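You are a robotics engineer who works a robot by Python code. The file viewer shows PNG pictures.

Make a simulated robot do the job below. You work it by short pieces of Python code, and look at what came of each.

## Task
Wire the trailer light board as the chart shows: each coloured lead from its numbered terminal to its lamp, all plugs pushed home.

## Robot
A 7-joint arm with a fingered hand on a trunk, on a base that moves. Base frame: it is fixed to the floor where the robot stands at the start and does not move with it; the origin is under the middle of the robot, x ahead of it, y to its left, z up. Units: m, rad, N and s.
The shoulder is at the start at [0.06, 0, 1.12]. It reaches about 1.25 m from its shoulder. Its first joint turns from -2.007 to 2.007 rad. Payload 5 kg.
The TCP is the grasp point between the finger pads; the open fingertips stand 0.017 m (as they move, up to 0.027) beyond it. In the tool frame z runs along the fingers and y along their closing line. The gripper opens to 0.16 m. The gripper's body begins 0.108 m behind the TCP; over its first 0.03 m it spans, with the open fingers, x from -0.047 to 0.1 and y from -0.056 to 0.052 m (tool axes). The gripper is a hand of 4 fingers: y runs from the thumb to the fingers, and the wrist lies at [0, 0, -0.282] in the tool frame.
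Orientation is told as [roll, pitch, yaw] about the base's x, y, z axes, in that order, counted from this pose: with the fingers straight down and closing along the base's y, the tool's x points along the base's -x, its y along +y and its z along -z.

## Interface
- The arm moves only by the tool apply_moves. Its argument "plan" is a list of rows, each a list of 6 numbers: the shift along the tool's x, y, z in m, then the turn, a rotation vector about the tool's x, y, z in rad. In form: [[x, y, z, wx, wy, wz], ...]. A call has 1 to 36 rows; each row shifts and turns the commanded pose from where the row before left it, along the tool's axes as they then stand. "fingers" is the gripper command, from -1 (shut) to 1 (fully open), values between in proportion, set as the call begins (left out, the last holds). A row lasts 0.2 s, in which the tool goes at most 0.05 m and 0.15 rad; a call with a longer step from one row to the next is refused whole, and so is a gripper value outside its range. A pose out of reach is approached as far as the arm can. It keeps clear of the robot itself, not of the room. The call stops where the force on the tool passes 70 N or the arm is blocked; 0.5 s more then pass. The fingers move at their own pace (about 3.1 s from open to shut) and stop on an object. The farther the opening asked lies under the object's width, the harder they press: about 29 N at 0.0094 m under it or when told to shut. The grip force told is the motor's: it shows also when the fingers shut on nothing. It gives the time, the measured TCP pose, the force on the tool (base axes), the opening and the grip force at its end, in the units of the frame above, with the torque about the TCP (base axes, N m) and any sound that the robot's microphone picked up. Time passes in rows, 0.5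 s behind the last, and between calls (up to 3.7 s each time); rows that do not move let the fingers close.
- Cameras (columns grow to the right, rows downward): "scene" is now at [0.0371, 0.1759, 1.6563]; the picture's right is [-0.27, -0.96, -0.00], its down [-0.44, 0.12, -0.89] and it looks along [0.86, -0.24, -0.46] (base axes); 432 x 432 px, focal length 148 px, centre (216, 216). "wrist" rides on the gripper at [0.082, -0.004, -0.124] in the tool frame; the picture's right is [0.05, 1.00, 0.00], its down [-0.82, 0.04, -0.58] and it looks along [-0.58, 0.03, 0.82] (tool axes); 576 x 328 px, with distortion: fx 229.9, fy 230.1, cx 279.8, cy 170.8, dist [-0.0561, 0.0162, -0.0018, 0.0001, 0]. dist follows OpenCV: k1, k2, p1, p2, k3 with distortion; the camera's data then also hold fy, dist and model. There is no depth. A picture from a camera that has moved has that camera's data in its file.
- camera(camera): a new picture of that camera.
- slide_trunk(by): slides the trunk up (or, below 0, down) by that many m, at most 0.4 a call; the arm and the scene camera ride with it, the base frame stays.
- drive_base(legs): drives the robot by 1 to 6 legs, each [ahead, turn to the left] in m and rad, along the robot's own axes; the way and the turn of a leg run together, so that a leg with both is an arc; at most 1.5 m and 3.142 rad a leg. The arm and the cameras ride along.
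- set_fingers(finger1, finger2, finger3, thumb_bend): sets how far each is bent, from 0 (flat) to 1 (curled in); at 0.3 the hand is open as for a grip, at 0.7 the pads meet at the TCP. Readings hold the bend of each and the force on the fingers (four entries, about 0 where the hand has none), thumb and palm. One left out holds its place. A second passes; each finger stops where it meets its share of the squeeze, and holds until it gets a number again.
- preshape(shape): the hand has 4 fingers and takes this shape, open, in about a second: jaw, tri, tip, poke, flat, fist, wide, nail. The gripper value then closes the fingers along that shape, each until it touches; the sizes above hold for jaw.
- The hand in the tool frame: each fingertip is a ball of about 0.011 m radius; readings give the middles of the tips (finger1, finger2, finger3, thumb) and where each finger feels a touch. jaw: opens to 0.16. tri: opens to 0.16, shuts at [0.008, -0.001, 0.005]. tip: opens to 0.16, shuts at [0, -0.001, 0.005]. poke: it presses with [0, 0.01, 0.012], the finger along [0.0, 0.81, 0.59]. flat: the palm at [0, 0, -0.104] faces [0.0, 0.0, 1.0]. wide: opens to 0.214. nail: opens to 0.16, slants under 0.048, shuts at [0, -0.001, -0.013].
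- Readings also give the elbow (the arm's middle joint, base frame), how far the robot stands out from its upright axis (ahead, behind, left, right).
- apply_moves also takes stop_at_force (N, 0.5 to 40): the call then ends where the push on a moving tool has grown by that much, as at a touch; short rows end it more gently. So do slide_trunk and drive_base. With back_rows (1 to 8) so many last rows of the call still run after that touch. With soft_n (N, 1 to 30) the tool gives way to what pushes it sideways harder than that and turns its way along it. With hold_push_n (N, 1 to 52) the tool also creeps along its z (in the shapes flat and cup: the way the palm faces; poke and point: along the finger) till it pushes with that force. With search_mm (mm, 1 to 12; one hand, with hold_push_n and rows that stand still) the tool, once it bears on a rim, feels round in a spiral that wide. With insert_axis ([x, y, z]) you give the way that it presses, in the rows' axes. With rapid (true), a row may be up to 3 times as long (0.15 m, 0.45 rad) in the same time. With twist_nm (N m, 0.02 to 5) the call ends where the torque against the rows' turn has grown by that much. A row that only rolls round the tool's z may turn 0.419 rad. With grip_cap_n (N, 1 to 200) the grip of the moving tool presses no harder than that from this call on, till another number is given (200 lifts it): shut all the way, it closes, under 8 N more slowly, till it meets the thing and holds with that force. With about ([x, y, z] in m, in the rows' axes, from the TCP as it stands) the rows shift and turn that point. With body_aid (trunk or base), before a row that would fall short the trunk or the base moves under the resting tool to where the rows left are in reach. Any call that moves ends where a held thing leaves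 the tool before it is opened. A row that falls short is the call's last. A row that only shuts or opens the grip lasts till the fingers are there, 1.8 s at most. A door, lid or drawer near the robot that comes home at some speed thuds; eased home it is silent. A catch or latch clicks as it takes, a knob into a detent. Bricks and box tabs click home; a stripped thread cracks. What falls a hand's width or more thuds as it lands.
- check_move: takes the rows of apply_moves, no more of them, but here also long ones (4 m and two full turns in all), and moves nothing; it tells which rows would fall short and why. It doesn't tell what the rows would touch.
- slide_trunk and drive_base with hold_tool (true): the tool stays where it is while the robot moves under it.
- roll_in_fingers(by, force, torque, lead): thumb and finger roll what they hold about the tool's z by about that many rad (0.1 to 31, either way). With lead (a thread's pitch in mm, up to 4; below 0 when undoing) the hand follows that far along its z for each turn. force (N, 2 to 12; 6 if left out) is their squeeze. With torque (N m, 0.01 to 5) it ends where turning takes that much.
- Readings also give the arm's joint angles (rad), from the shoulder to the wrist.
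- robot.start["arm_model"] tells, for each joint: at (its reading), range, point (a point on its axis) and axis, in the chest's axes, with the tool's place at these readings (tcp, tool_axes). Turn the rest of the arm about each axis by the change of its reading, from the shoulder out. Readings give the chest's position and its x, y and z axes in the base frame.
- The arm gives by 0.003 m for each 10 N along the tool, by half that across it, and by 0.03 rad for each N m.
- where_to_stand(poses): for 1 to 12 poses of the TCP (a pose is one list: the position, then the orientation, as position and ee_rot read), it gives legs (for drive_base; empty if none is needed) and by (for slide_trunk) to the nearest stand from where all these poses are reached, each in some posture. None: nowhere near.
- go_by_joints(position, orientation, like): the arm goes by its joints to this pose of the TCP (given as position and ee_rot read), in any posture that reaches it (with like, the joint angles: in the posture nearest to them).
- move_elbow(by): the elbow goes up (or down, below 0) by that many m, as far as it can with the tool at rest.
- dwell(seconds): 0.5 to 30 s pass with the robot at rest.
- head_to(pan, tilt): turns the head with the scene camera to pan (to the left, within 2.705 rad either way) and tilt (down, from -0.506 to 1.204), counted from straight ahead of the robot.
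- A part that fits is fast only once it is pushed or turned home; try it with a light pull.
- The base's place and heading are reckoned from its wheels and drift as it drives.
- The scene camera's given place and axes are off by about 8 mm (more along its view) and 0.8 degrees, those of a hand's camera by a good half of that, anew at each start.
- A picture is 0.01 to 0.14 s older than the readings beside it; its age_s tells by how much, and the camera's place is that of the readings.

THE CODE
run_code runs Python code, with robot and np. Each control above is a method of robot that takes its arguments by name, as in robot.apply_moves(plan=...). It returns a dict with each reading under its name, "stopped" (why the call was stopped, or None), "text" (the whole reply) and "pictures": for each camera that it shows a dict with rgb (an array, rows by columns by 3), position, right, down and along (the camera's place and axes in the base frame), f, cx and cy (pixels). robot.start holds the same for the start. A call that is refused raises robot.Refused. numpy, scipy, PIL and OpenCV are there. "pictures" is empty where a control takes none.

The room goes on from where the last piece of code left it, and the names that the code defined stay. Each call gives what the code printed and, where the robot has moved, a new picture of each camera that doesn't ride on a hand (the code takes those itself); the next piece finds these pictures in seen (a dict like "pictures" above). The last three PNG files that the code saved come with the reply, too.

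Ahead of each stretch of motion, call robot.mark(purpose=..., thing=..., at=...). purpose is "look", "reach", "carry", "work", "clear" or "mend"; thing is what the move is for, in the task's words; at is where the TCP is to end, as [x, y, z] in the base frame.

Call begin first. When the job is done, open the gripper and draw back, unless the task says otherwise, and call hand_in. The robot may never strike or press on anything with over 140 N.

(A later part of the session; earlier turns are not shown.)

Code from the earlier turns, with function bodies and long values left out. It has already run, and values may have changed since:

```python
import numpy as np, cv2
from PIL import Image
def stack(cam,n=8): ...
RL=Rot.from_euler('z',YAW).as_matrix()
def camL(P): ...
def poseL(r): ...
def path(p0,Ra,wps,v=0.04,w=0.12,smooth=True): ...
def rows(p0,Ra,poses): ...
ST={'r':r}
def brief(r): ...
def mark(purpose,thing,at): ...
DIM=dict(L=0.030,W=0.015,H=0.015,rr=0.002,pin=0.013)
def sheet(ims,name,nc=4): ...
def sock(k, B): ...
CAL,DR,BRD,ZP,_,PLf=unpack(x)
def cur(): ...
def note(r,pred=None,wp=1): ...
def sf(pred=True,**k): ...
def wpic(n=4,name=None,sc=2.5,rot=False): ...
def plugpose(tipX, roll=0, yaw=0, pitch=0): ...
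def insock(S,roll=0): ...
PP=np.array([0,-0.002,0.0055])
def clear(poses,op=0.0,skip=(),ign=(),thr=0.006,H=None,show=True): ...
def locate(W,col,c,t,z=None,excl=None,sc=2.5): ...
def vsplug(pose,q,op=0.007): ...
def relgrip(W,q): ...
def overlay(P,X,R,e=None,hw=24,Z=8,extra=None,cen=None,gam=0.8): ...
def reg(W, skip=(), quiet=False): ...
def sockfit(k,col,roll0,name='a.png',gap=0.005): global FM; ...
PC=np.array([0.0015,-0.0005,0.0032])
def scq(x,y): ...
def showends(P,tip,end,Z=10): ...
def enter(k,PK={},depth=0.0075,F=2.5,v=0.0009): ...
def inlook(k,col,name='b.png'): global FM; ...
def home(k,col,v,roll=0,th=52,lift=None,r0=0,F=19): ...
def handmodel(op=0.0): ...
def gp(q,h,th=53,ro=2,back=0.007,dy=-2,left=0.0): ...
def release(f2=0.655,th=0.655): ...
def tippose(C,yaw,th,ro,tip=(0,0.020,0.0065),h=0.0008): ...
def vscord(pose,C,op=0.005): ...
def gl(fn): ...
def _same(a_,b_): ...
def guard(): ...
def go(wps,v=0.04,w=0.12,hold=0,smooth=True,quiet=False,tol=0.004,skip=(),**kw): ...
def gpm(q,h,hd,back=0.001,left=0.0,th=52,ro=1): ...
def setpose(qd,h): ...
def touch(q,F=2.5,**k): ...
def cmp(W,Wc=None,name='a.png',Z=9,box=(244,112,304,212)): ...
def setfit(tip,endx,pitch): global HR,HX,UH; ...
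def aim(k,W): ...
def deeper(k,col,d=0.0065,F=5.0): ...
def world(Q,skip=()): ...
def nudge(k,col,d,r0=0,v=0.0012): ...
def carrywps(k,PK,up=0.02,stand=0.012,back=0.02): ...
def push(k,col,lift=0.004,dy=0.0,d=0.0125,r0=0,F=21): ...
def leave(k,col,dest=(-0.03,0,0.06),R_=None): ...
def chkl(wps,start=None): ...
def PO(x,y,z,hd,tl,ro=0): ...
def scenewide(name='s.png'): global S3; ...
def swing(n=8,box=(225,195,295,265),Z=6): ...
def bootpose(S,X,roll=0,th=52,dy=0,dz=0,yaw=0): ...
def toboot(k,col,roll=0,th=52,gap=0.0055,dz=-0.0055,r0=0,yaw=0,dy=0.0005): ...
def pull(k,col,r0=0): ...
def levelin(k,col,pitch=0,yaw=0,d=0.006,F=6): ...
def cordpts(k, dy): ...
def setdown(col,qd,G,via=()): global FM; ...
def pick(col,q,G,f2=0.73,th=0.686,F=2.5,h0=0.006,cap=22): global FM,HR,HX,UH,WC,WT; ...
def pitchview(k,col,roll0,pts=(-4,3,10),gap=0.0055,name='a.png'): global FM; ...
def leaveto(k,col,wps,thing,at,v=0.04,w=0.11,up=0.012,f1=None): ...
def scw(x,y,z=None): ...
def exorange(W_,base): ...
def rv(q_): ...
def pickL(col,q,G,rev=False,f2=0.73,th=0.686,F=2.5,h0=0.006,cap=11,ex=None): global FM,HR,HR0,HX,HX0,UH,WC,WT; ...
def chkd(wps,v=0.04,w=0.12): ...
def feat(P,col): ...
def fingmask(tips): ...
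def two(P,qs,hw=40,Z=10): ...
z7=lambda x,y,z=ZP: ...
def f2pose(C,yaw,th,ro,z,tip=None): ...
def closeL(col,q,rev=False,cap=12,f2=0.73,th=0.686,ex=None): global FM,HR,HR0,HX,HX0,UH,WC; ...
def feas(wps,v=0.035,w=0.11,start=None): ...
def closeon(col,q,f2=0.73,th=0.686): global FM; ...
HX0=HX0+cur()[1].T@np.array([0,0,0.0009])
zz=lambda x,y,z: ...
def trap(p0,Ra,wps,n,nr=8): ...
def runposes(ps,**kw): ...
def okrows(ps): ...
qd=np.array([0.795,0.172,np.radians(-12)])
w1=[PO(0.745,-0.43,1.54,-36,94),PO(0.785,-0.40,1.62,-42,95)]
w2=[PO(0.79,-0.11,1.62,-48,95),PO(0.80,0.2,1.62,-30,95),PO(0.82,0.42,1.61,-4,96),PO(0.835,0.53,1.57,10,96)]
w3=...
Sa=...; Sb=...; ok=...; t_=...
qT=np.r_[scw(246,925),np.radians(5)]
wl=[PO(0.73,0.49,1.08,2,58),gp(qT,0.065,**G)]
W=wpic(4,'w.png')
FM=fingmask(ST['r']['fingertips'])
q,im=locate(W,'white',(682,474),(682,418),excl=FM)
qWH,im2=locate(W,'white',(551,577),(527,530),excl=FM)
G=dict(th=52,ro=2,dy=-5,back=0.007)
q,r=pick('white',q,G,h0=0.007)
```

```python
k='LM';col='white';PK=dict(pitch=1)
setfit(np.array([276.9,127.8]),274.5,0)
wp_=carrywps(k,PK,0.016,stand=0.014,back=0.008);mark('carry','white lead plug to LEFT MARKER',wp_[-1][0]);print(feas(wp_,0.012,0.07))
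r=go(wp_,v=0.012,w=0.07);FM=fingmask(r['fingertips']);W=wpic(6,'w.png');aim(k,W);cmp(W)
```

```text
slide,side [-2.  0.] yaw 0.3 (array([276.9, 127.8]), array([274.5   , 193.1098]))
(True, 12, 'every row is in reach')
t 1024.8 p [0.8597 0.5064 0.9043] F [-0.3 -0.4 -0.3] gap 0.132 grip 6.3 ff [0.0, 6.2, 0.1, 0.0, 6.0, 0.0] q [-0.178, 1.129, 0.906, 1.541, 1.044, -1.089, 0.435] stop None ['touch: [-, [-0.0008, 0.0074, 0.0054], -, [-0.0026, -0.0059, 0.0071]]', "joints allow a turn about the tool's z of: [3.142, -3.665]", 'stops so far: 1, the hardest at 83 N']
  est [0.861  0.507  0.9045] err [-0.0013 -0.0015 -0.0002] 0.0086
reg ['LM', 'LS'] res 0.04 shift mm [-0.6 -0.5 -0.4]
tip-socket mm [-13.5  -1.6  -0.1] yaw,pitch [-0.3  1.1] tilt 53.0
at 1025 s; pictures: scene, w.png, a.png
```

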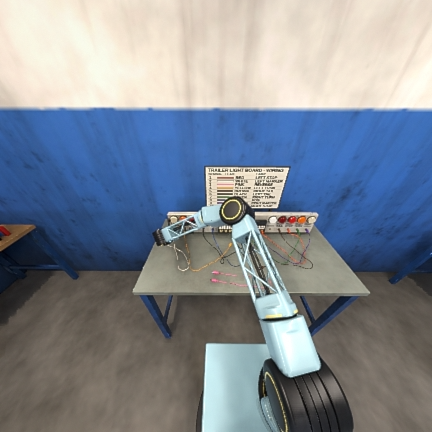

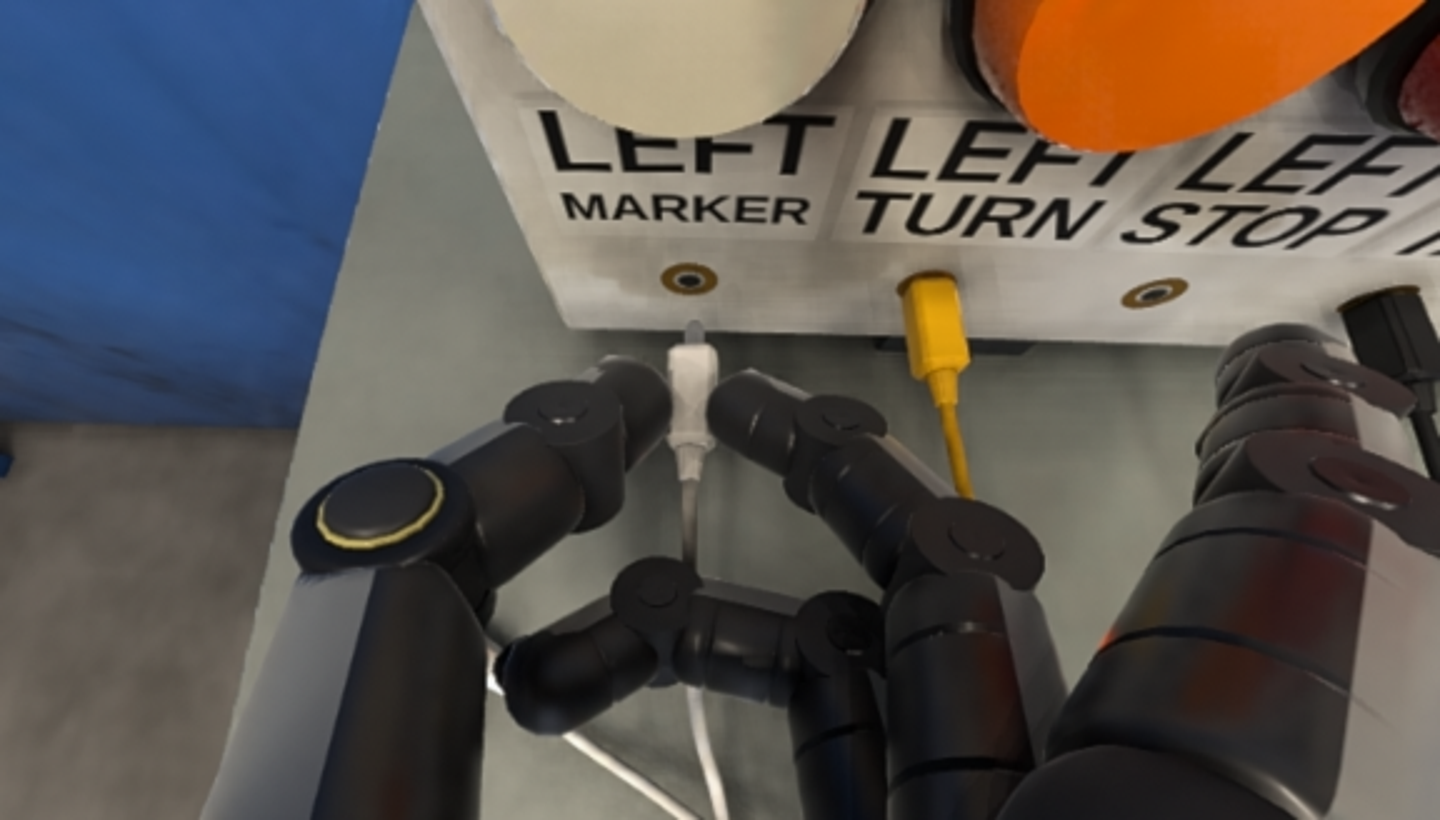

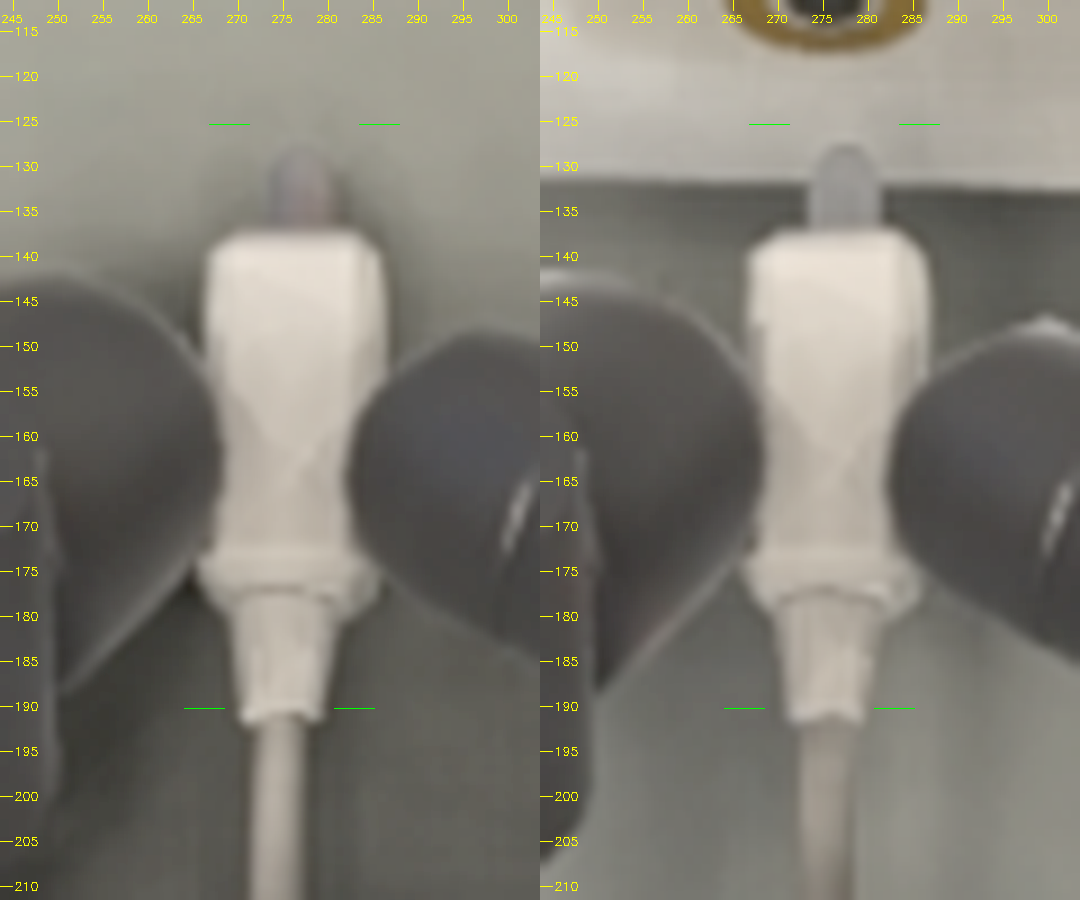

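```python
HX0=HX0+cur()[1].T@np.array([0,0,-0.0012]);setfit(np.array([277.5,127.4]),275.3,0);aim(k,W)
mark('work','white lead plug into LEFT MARKER',plugpose(sock(k,BRD),**PK)[0])
r=enter(k,PK,depth=0.0065,F=2.3);o_=inlook(k,col);cmp(o_[0])
```

```text
slide,side [-1.  -0.4] yaw 0.4 (array([277.5, 127.4]), array([275.3   , 192.0741]))
reg ['LM', 'LS'] res 0.04 shift mm [-0.6 -0.5 -0.4]
tip-socket mm [-12.5  -2.   -1.3] yaw,pitch [-0.2  1.1] tilt 53.0
stopped [-0.6  0.3  0.3] [0.0, 6.5, 0.0, 0.0, 6.0, 0.1] tip [2.  0.8 1. ] ['touch: [-, [-0.0008, 0.007, 0.0067], -, [-0.0017, -0.0062, 0.0072]]']
few rings ['LS']
LM gap 8.5 yaw -0.8 pitch 0.4 boot-socket [-45.1   0.5  -0.4] rigid tip [2.5 0.9 0.7] boot moved px [0.1 0.4] rings 1
at 1028 s; pictures: scene, b.png, a.png
```

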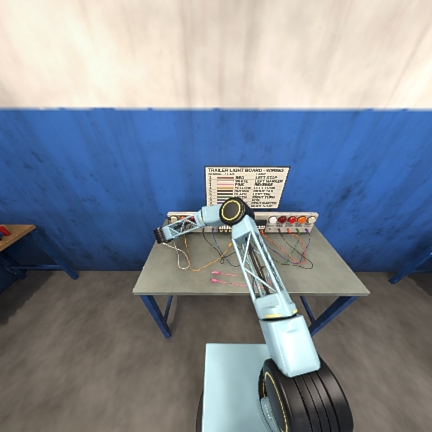

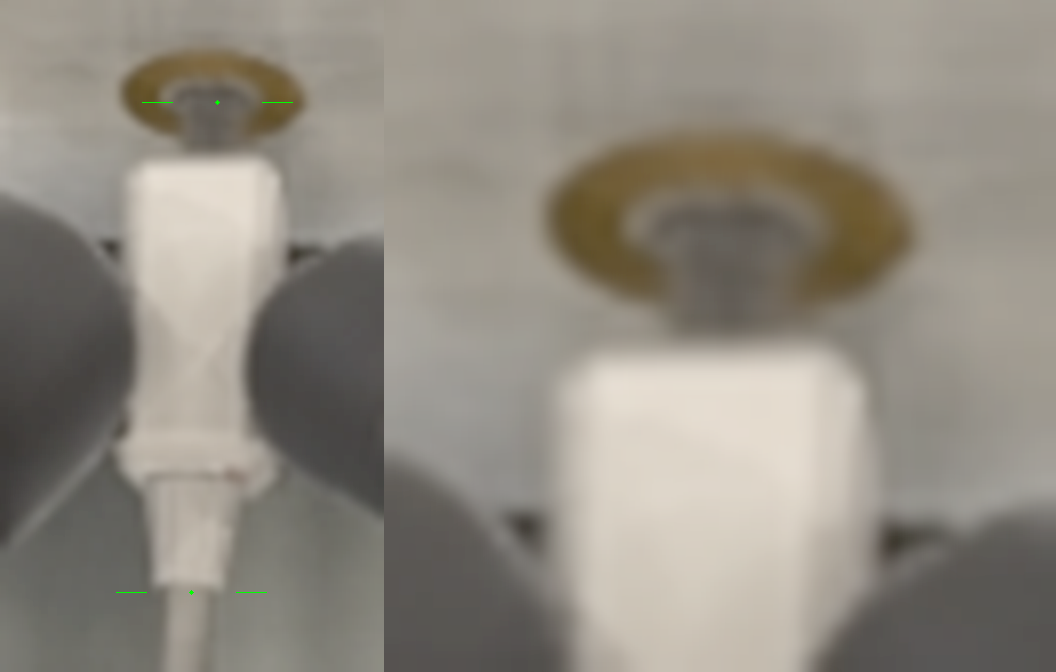

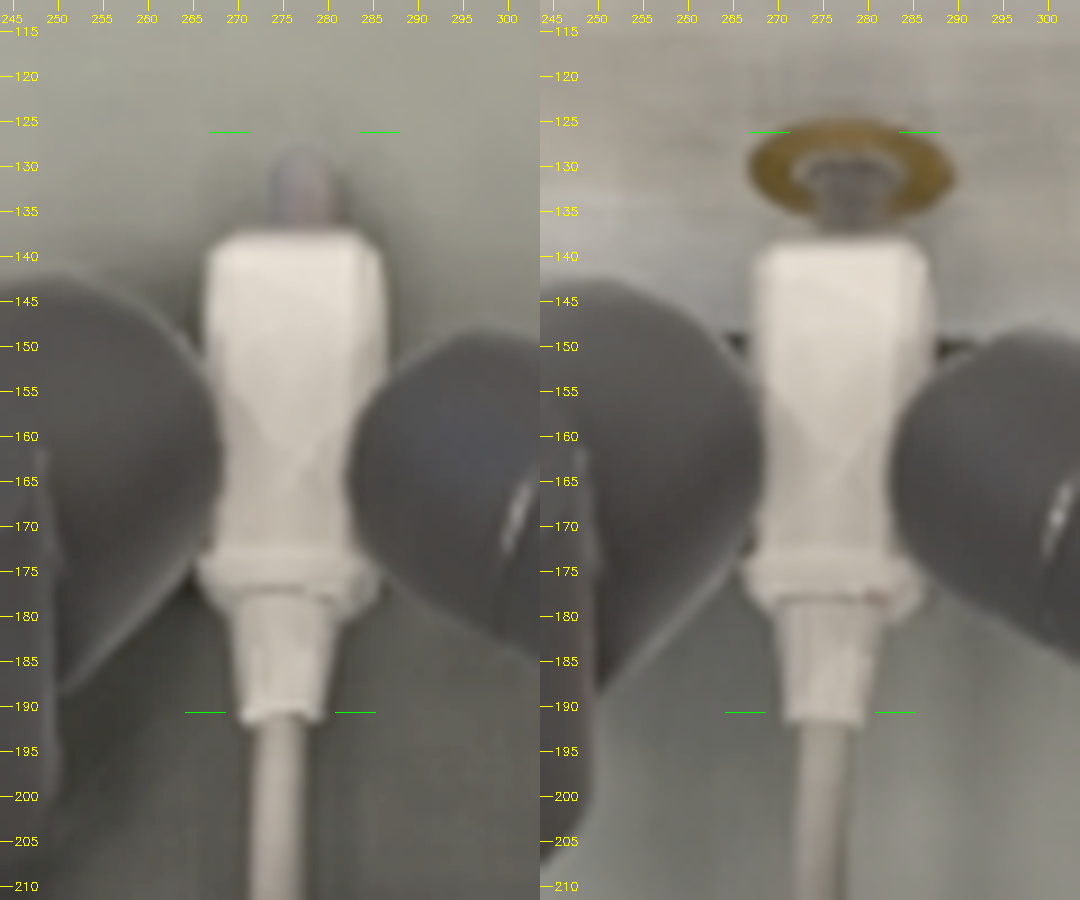

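```python
import inspect
r,gap=levelin(k,col,0.2,0.5,0.0066,5)
```

```text
stopped [-1.6 -0.1 -1.2] [0.0, 6.7, 0.0, 0.0, 6.2, 0.0] ['touch: [-, [-0.0004, 0.0074, 0.0062], -, [-0.0023, -0.0061, 0.0071]]']
few rings ['LS']
LM gap 6.9 yaw -1.1 pitch -0.4 boot-socket [-43.5   0.8   0.3] rigid tip [4.  1.1 0.9] boot moved px [-0.   0.3] rings 1
at 1029 s; pictures: scene, b.png
```

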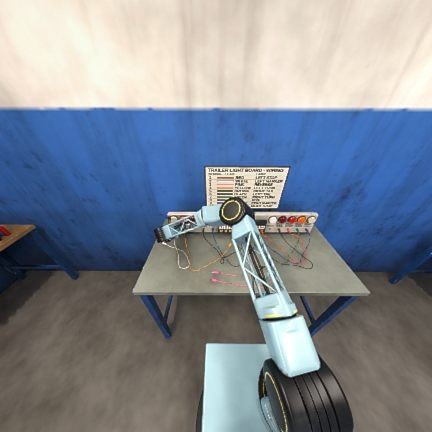

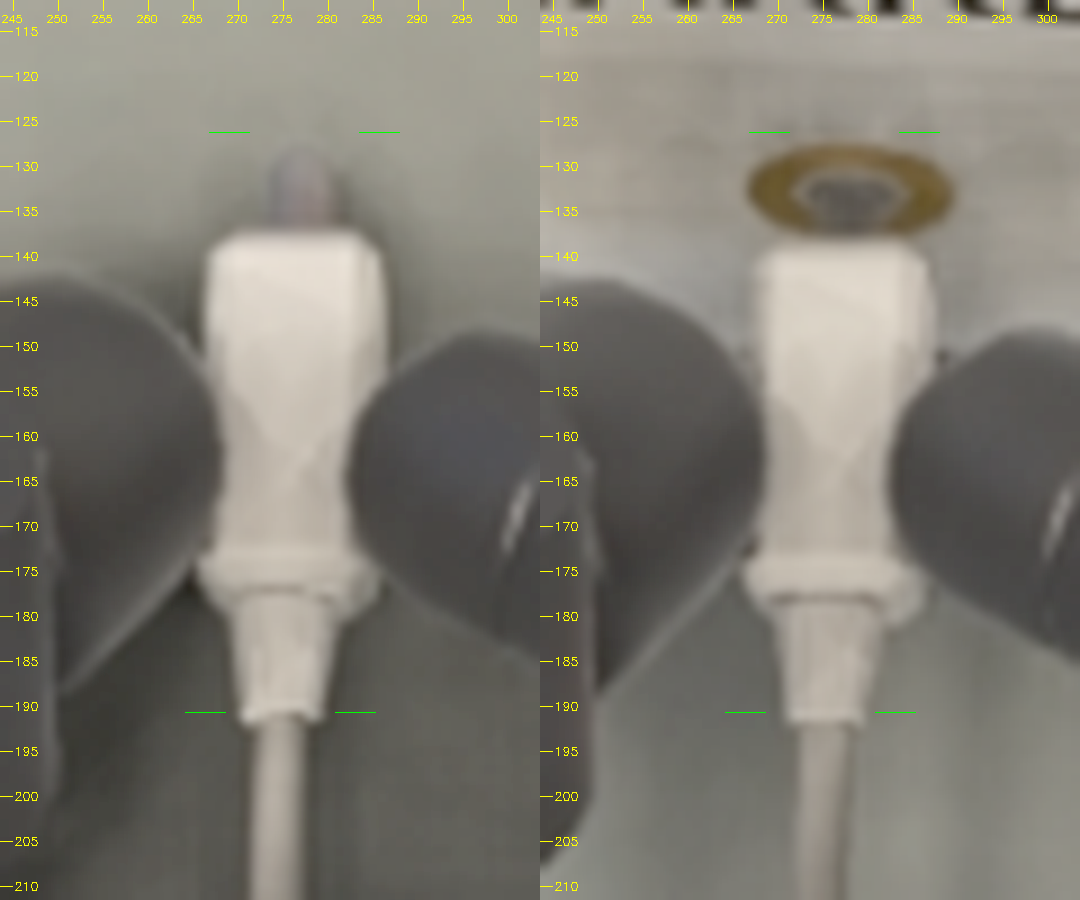

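```python
r=deeper(k,col,0.0045,7)
```

```text
no stop [-7.7 -0.2  1.8] [0.0, 7.6, 0.0, 0.0, 7.6, 0.0] ['touch: [-, [-0.0011, 0.0074, 0.006], -, [-0.0022, -0.0054, 0.007]]']
few rings ['LS']
LM gap 5.6 yaw -1.1 pitch -1.0 boot-socket [-42.2   0.7   0.7] rigid tip [6.5 0.8 1.2] boot moved px [-0.4  2. ] rings 1
at 1030 s; pictures: scene, b.png, a.png
```

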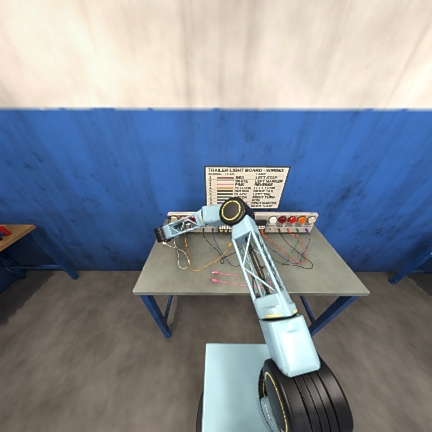

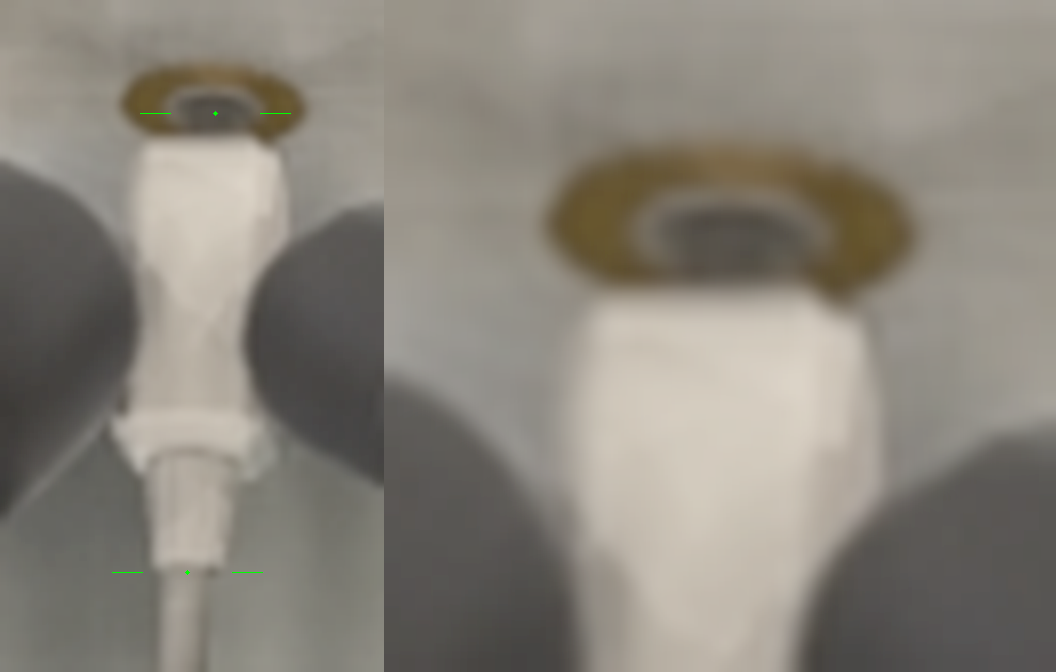

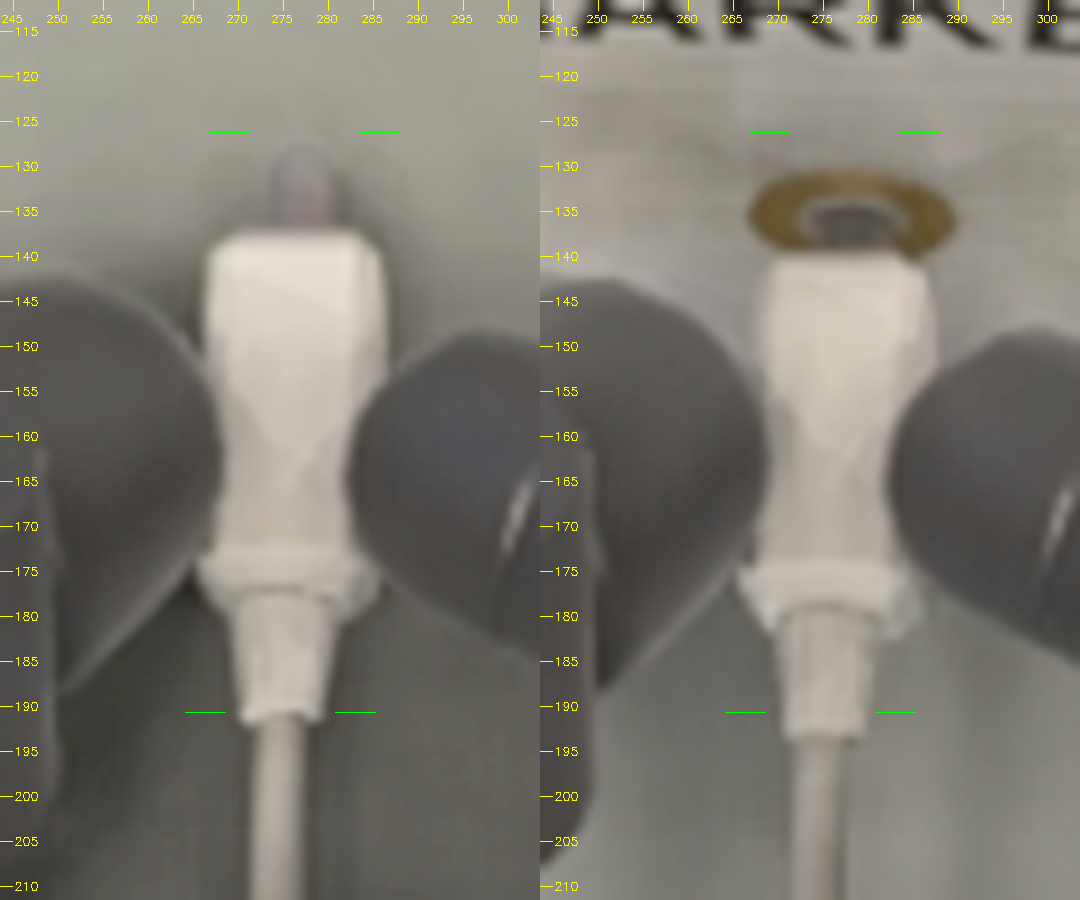

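```python
v_=toboot(k,col,roll=0,gap=0.0056,dz=-0.0055,r0=-8,yaw=-2)
```

```text
[ 0.3 -0.6  0.1] [0.0, 0.0, 0.0, 0.0, 0.0, 0.0] 0.655 0.66
few rings ['LS']
LM gap 3.4 yaw,pitch,roll [  0.8  21.3 -20.3] side 0.8 rms 0.15 dil -0.17 PC-S [-37.9   0.1  -6.2] rings 1
at 1033 s; pictures: scene, a.png
```

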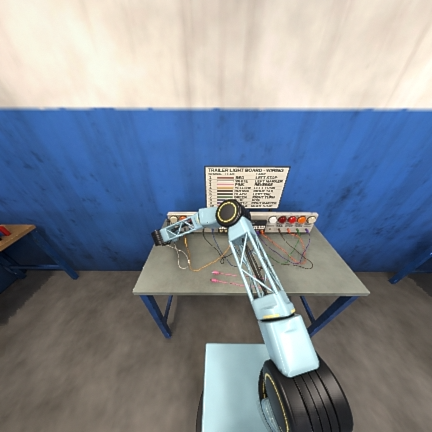

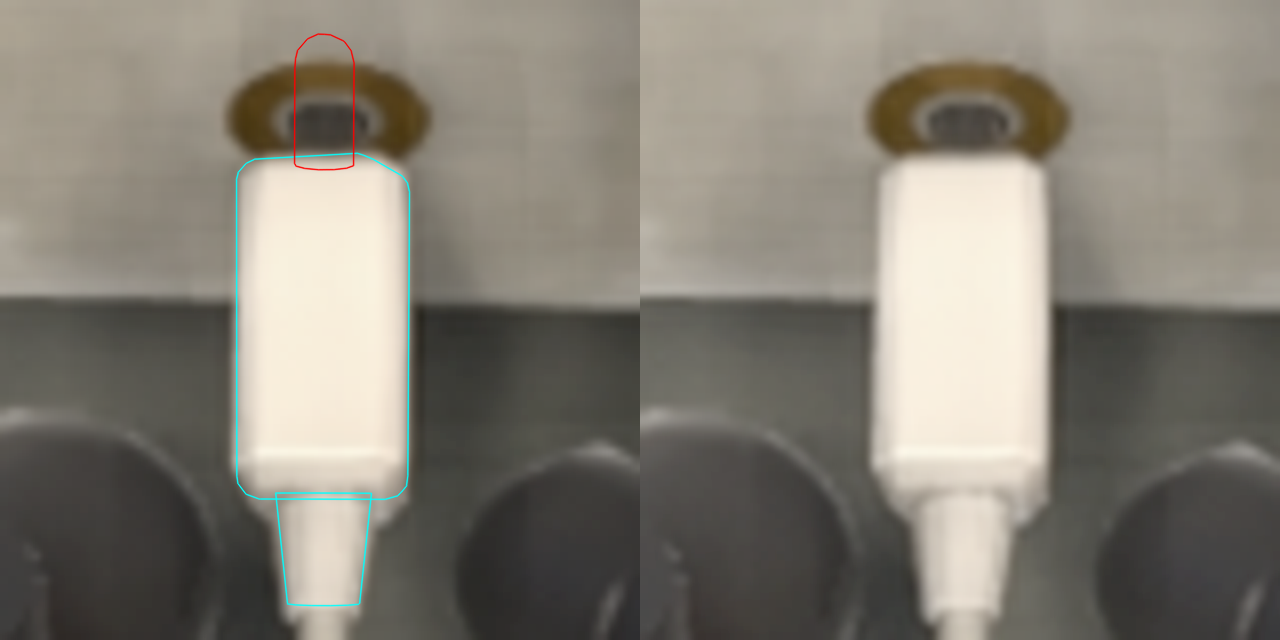

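```python
p_,R_=cur();r=go([(p_+[-0.002,0,0.0005],R_)],v=0.004,smooth=False,quiet=True,tol=0.007)
r=sf(finger2=0.745,thumb_bend=0.70);v_=sockfit(k,col,-5,gap=0.0056)
```

```text
t 1035.0 p [0.8639 0.5081 0.8902] F [-1.2 -0.4 -0.3] gap 0.129 grip 9.3 ff [0.0, 9.7, 0.0, 0.0, 8.2, 0.1] q [-0.209, 1.152, 0.885, 1.494, 1.086, -1.11, 0.396] stop None ['mean force: [-0.4, -0.9, -0.04]', 'touch: [-, [0.0056, 0.0035, 0.0043], -, [0.0058, -0.0072, 0.0077]]', 'stops so far: 1, the hardest at 83 N']
   [[0.0299, 0.1261, -0.016], [-0.0003, 0.0047, 0.0013], [-0.0295, -0.0262, -0.0535], [-0.0002, -0.0136, 0.0048]] [0.01, 0.73, 1.0, 0.36]
few rings ['LS']
LM gap 8.7 yaw,pitch,roll [ -3.9 -17.7 -22.6] side 0.4 rms 0.19 dil -0.21 PC-S [-40.1  -0.1  -6.4] rings 1
at 1035 s; pictures: scene, a.png
```

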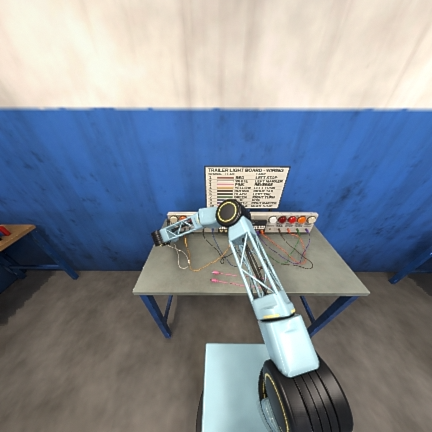

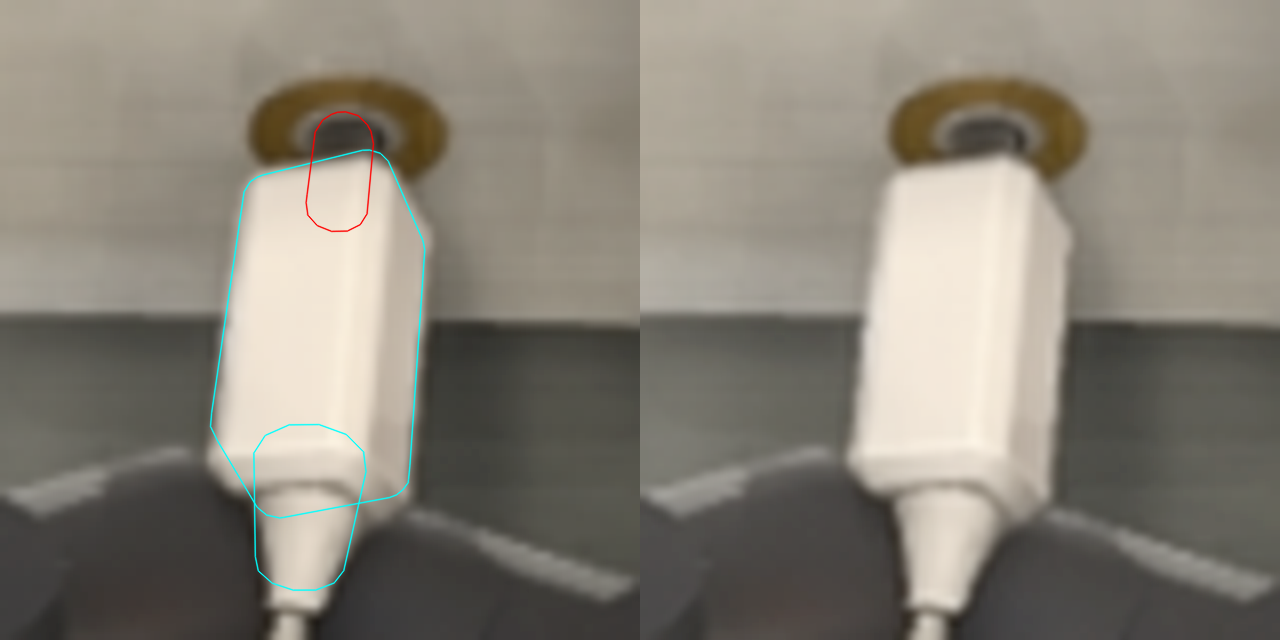

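```python
r,v_,snap=push(k,col,lift=0.0042,dy=-0.002,r0=-15,d=0.0135)
```

```text
no snap [-5.9 -0.6 -1.8] [0.1, 9.9, 0.0, 0.1, 7.7, 0.0] True ['touch: [-, [0.0068, 0.0035, 0.0071], -, [0.006, -0.0073, 0.0069]]']
few rings ['LS']
LM gap 5.1 yaw,pitch,roll [ -2.8  -2.1 -24.8] side 0.3 rms 0.11 dil 0.68 PC-S [-40.5  -1.4  -3.2] rings 1
at 1038 s; pictures: scene, a.png
```

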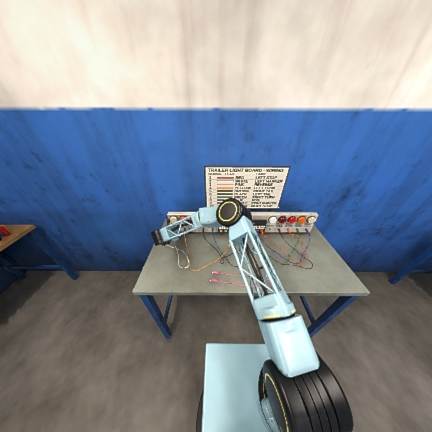

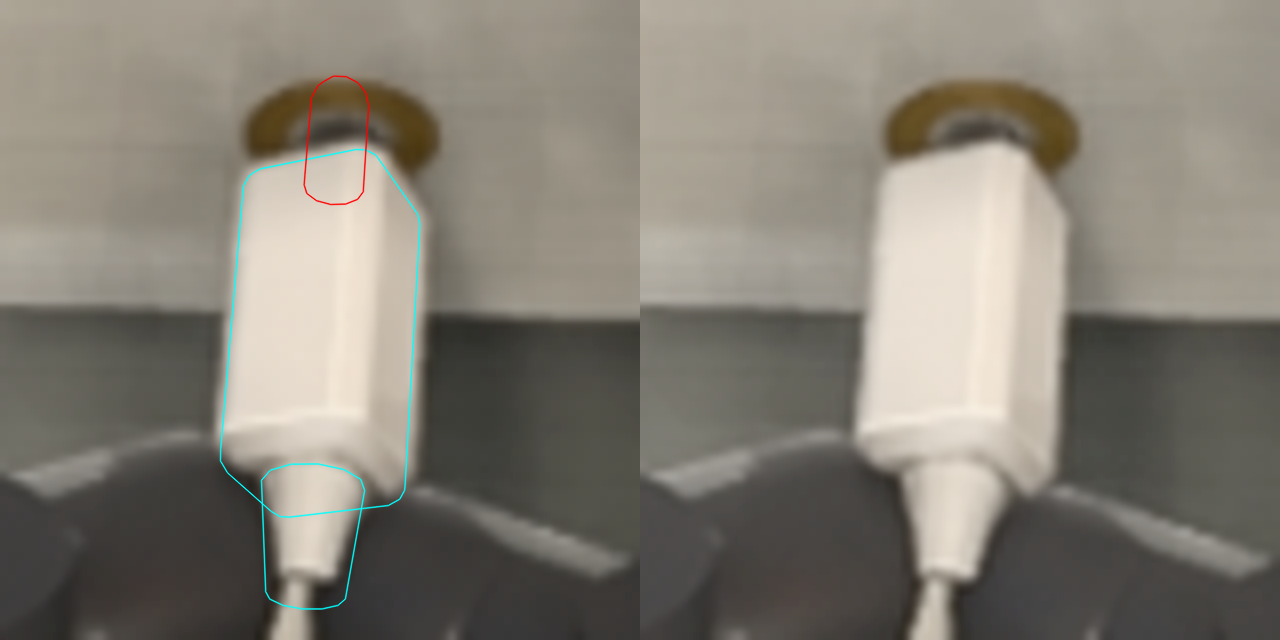

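```python
print(r['text'][:900]); print(DIM,PC,PP)
W=wpic(6);Q,pose,o=reg(W,skip=(k,));S=sock(k,BRD)
ims=[]
for g_,pit in[(0.005,0),(0.005,-6),(0.005,-12)]:
    X,R_=insock(S,-22)(np.array([g_,np.radians(-2.8),np.radians(pit),0,0.0003,0]))
    ims.append(overlay(Q,X,R_,hw=40,Z=7))
sheet(ims,'a.png')
```

```text
t: 1037.6
position: [0.7781, 0.0181, 0.8935]
ee_rot: [0.001, 0.902, -2.095]
force: [-2.3, -5.5, -1.8]
moment: [-0.04, 0.05, 0.0]
finger_gap: 0.129
grasp_force: 8.6
shape: fingers
bend: [0.01, 0.73, 1.0, 0.36]
finger forces: [0.1, 9.9, 0.0, 0.1, 7.7, 0.0]
fingertips: [[0.0299, 0.1261, -0.016], [0.0007, 0.0053, 0.0022], [-0.0295, -0.0262, -0.0535], [-0.0002, -0.0136, 0.0048]]
touch: [-, [0.0068, 0.0035, 0.0071], -, [0.006, -0.0073, 0.0069]]
joint angles: [-0.206, 1.145, 0.888, 1.496, 1.098, -1.107, 0.387]
elbow: [0.9533, -0.457, 1.3005]
joints allow a turn about the tool's z of: [3.142, -3.491]
trunk travel left (down, up): [-0.472, 0.518]
robot x, y, heading: [0.8197, -0.9638, 1.072]
stands out: [0.869, 0.31, 0.576, 0.35]
chest position: [0.8189, -0.9662, 1.1178]
chest axes: [[0.4805, 0.877, 0.0001], [-0.877, 0.4805, -0.0002], [-0.0002, 0.0, 1.0]]
head pan, tilt: [0.0, 0.621]
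stops so far
{'L': 0.026, 'W': 0.0124, 'H': 0.0118, 'rr': 0.002, 'pin': 0.0107} [ 0.0015 -0.0005  0.0032] [ 0.     -0.002   0.0055]
few rings ['LS']
reg ['LS'] res 0.01 shift mm [ 0.3 -0.5  0.6]
at 1038 s; pictures: a.png
```

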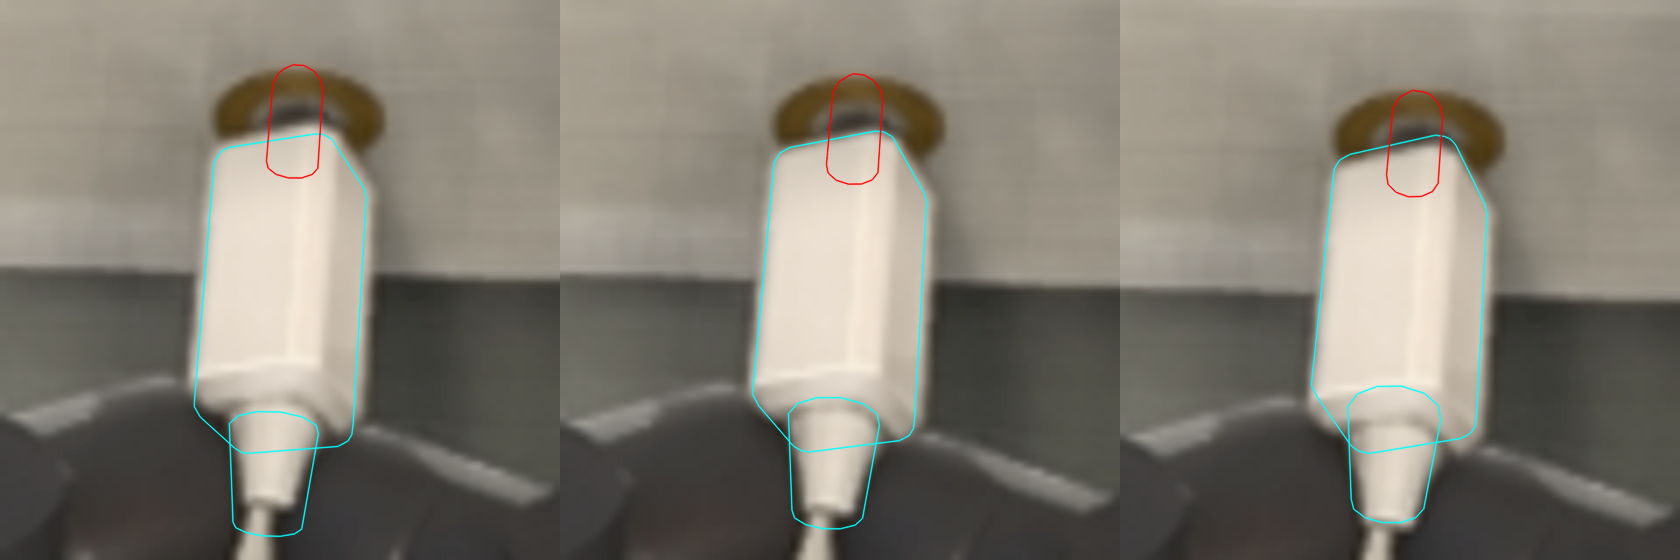

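```python
ST['est']=pose
for t_ in ([0.0068,0.0035,0.0071],[0.006,-0.0073,0.0069],r['fingertips'][1],r['fingertips'][3]):print(((pose[0]+pose[1]@np.array(t_)-S)*1000).round(1))
print(r['stopped']);print(r['text'][900:])
```

```text
[-34.3  -5.5  -1.5]
[-34.6   5.3  -2. ]
[-41.9  -7.1  -3.2]
[-40.   11.7  -5.6]
stopped in row 10: the force on the tool changed by as much as was asked; the commanded pose now lies on the row's line, as far along as the tool got
: 1, the hardest at 83 N
stopped in row 10: the force on the tool changed by as much as was asked; the commanded pose now lies on the row's line, as far along as the tool got
at 1038 s; pictures: none, as the robot has not moved
```

```python
p0,R_=cur();sh=np.array([0,-0.002,-0.0007])
r=go([(p0+sh+[-0.0003,0,0],R_),(p0+sh+[0.004,0,0],R_),(p0+sh+[0.0125,0,0],R_)],v=0.0012,smooth=False,stop_at_force=19,quiet=True)
snap='snap' in r['text'];print('SNAP' if snap else 'no snap',(np.array(r['force'])@RL).round(1),r['finger forces'],r['stopped'],[l for l in r['text'].split('\n') if l.startswith(('touch','heard'))])
v_=sockfit(k,col,-22,gap=0.0 if snap else 0.003)
```

```text
no snap [-5.3  1.4 -2.5] [0.0, 2.2, 0.0, 0.0, 6.3, 0.1] stopped in row 13: the force on the tool changed by as much as was asked; the commanded pose now lies on the row's line, as far along as the tool got ['touch: [-, [0.0065, 0.003, 0.0023], -, [0.0072, -0.0039, 0.005]]']
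few rings ['LS']
LM gap 5.1 yaw,pitch,roll [  3.8  -6.4 -31.3] side 0.8 rms 0.15 dil 0.9 PC-S [-39.3  -1.3  -2.8] rings 1
at 1041 s; pictures: scene, a.png
```

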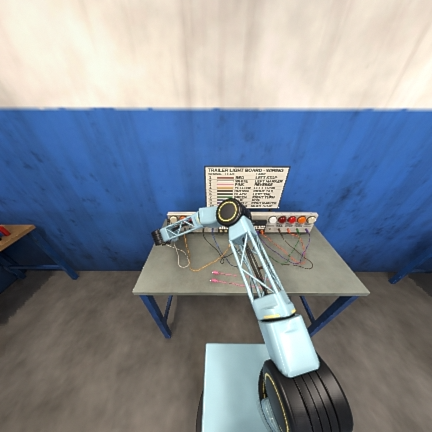

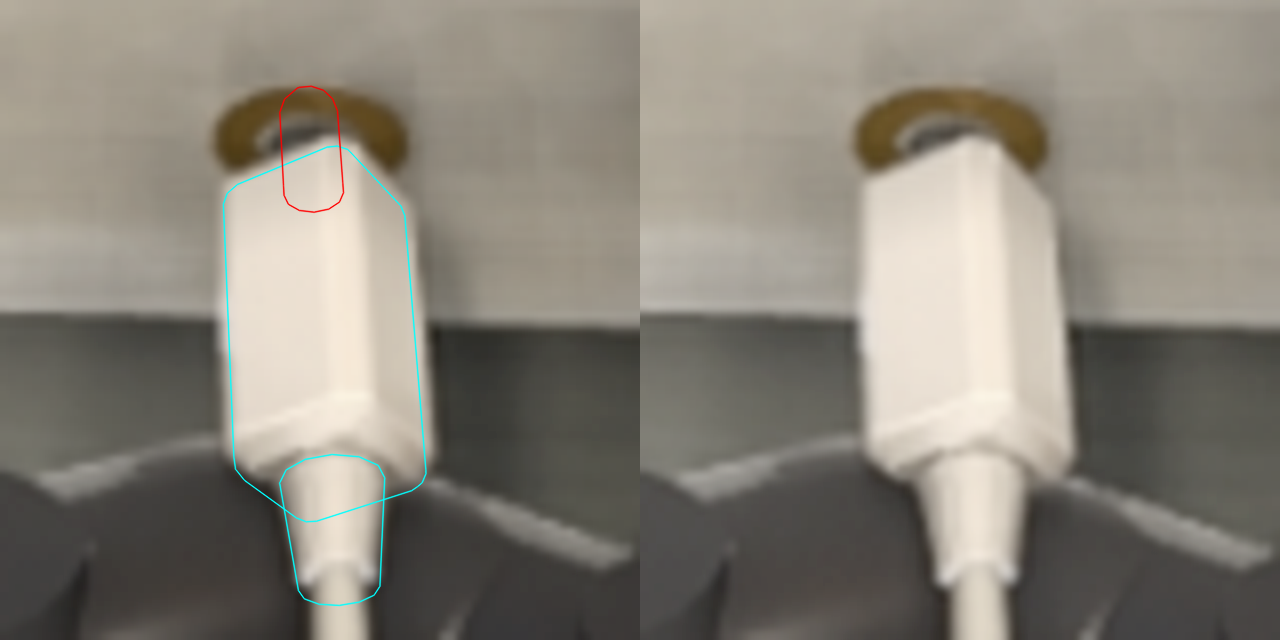

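```python
mark('mend','white lead plug in LEFT MARKER socket',cur()[0])
r=release(0.668,0.668);print(r['fingertips'],r['finger forces'],(np.array(r['force'])@RL).round(1))
v_=sockfit(k,col,-25,gap=0.005)
```

```text
[[0.0299, 0.1261, -0.016], [-0.0002, 0.0187, 0.006], [-0.0295, -0.0262, -0.0535], [0.0002, -0.0254, 0.0045]] [0.0, 0.0, 0.0, 0.0, 0.1, 0.0] [-0.7  0.7  0. ]
few rings ['LS']
LM gap 5.8 yaw,pitch,roll [  2.3 -10.2 -39.1] side -0.1 rms 0.18 dil -0.13 PC-S [-36.6  -4.6  -2.7] rings 1
at 1042 s; pictures: scene, a.png
```

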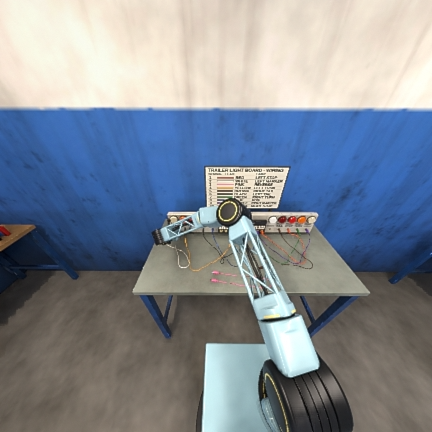

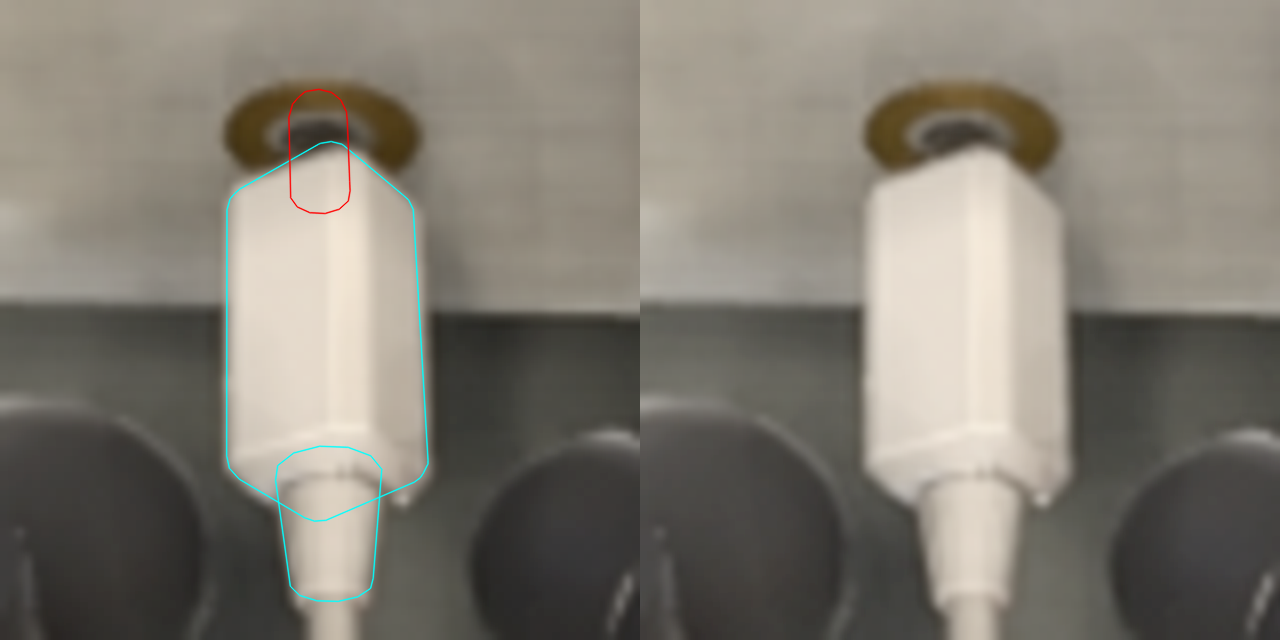

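```python
p_,R_=cur();r=go([(p_+[-0.0034,0.0034,0.0019],R_)],v=0.003,smooth=False,quiet=True,tol=0.007)
v_=sockfit(k,col,-39,gap=0.0056,name='b.png')
r=sf(finger2=0.745,thumb_bend=0.70);v_=sockfit(k,col,-39,gap=0.0056)
```

```text
few rings ['LS']
LM gap 6.3 yaw,pitch,roll [  1.3 -10.8 -37.5] side 0.6 rms 0.19 dil -0.01 PC-S [-40.5  -0.    0. ] rings 1
t 1043.8 p [0.8639 0.5079 0.8955] F [-2.1  3.  -1. ] gap 0.1295 grip 7.2 ff [0.1, 5.3, 0.0, 0.0, 9.6, 0.1] q [-0.209, 1.141, 0.883, 1.494, 1.1, -1.105, 0.382] stop None ['mean force: [-1.15, -1.22, 0.09]', 'touch: [-, [0.0055, 0.0011, 0.0024], -, [0.0073, -0.0074, 0.0078]]', 'stops so far: 1, the hardest at 83 N']
   [[0.0299, 0.1261, -0.016], [0.0004, 0.0063, 0.0009], [-0.0295, -0.0262, -0.0535], [-0.0007, -0.0137, 0.0056]] [0.01, 0.73, 1.0, 0.36]
few rings ['LS']
LM gap 5.0 yaw,pitch,roll [ -3.3  -2.  -36.5] side -0.1 rms 0.14 dil 0.75 PC-S [-40.1  -0.5  -1.8] rings 1
at 1044 s; pictures: scene, b.png, a.png
```

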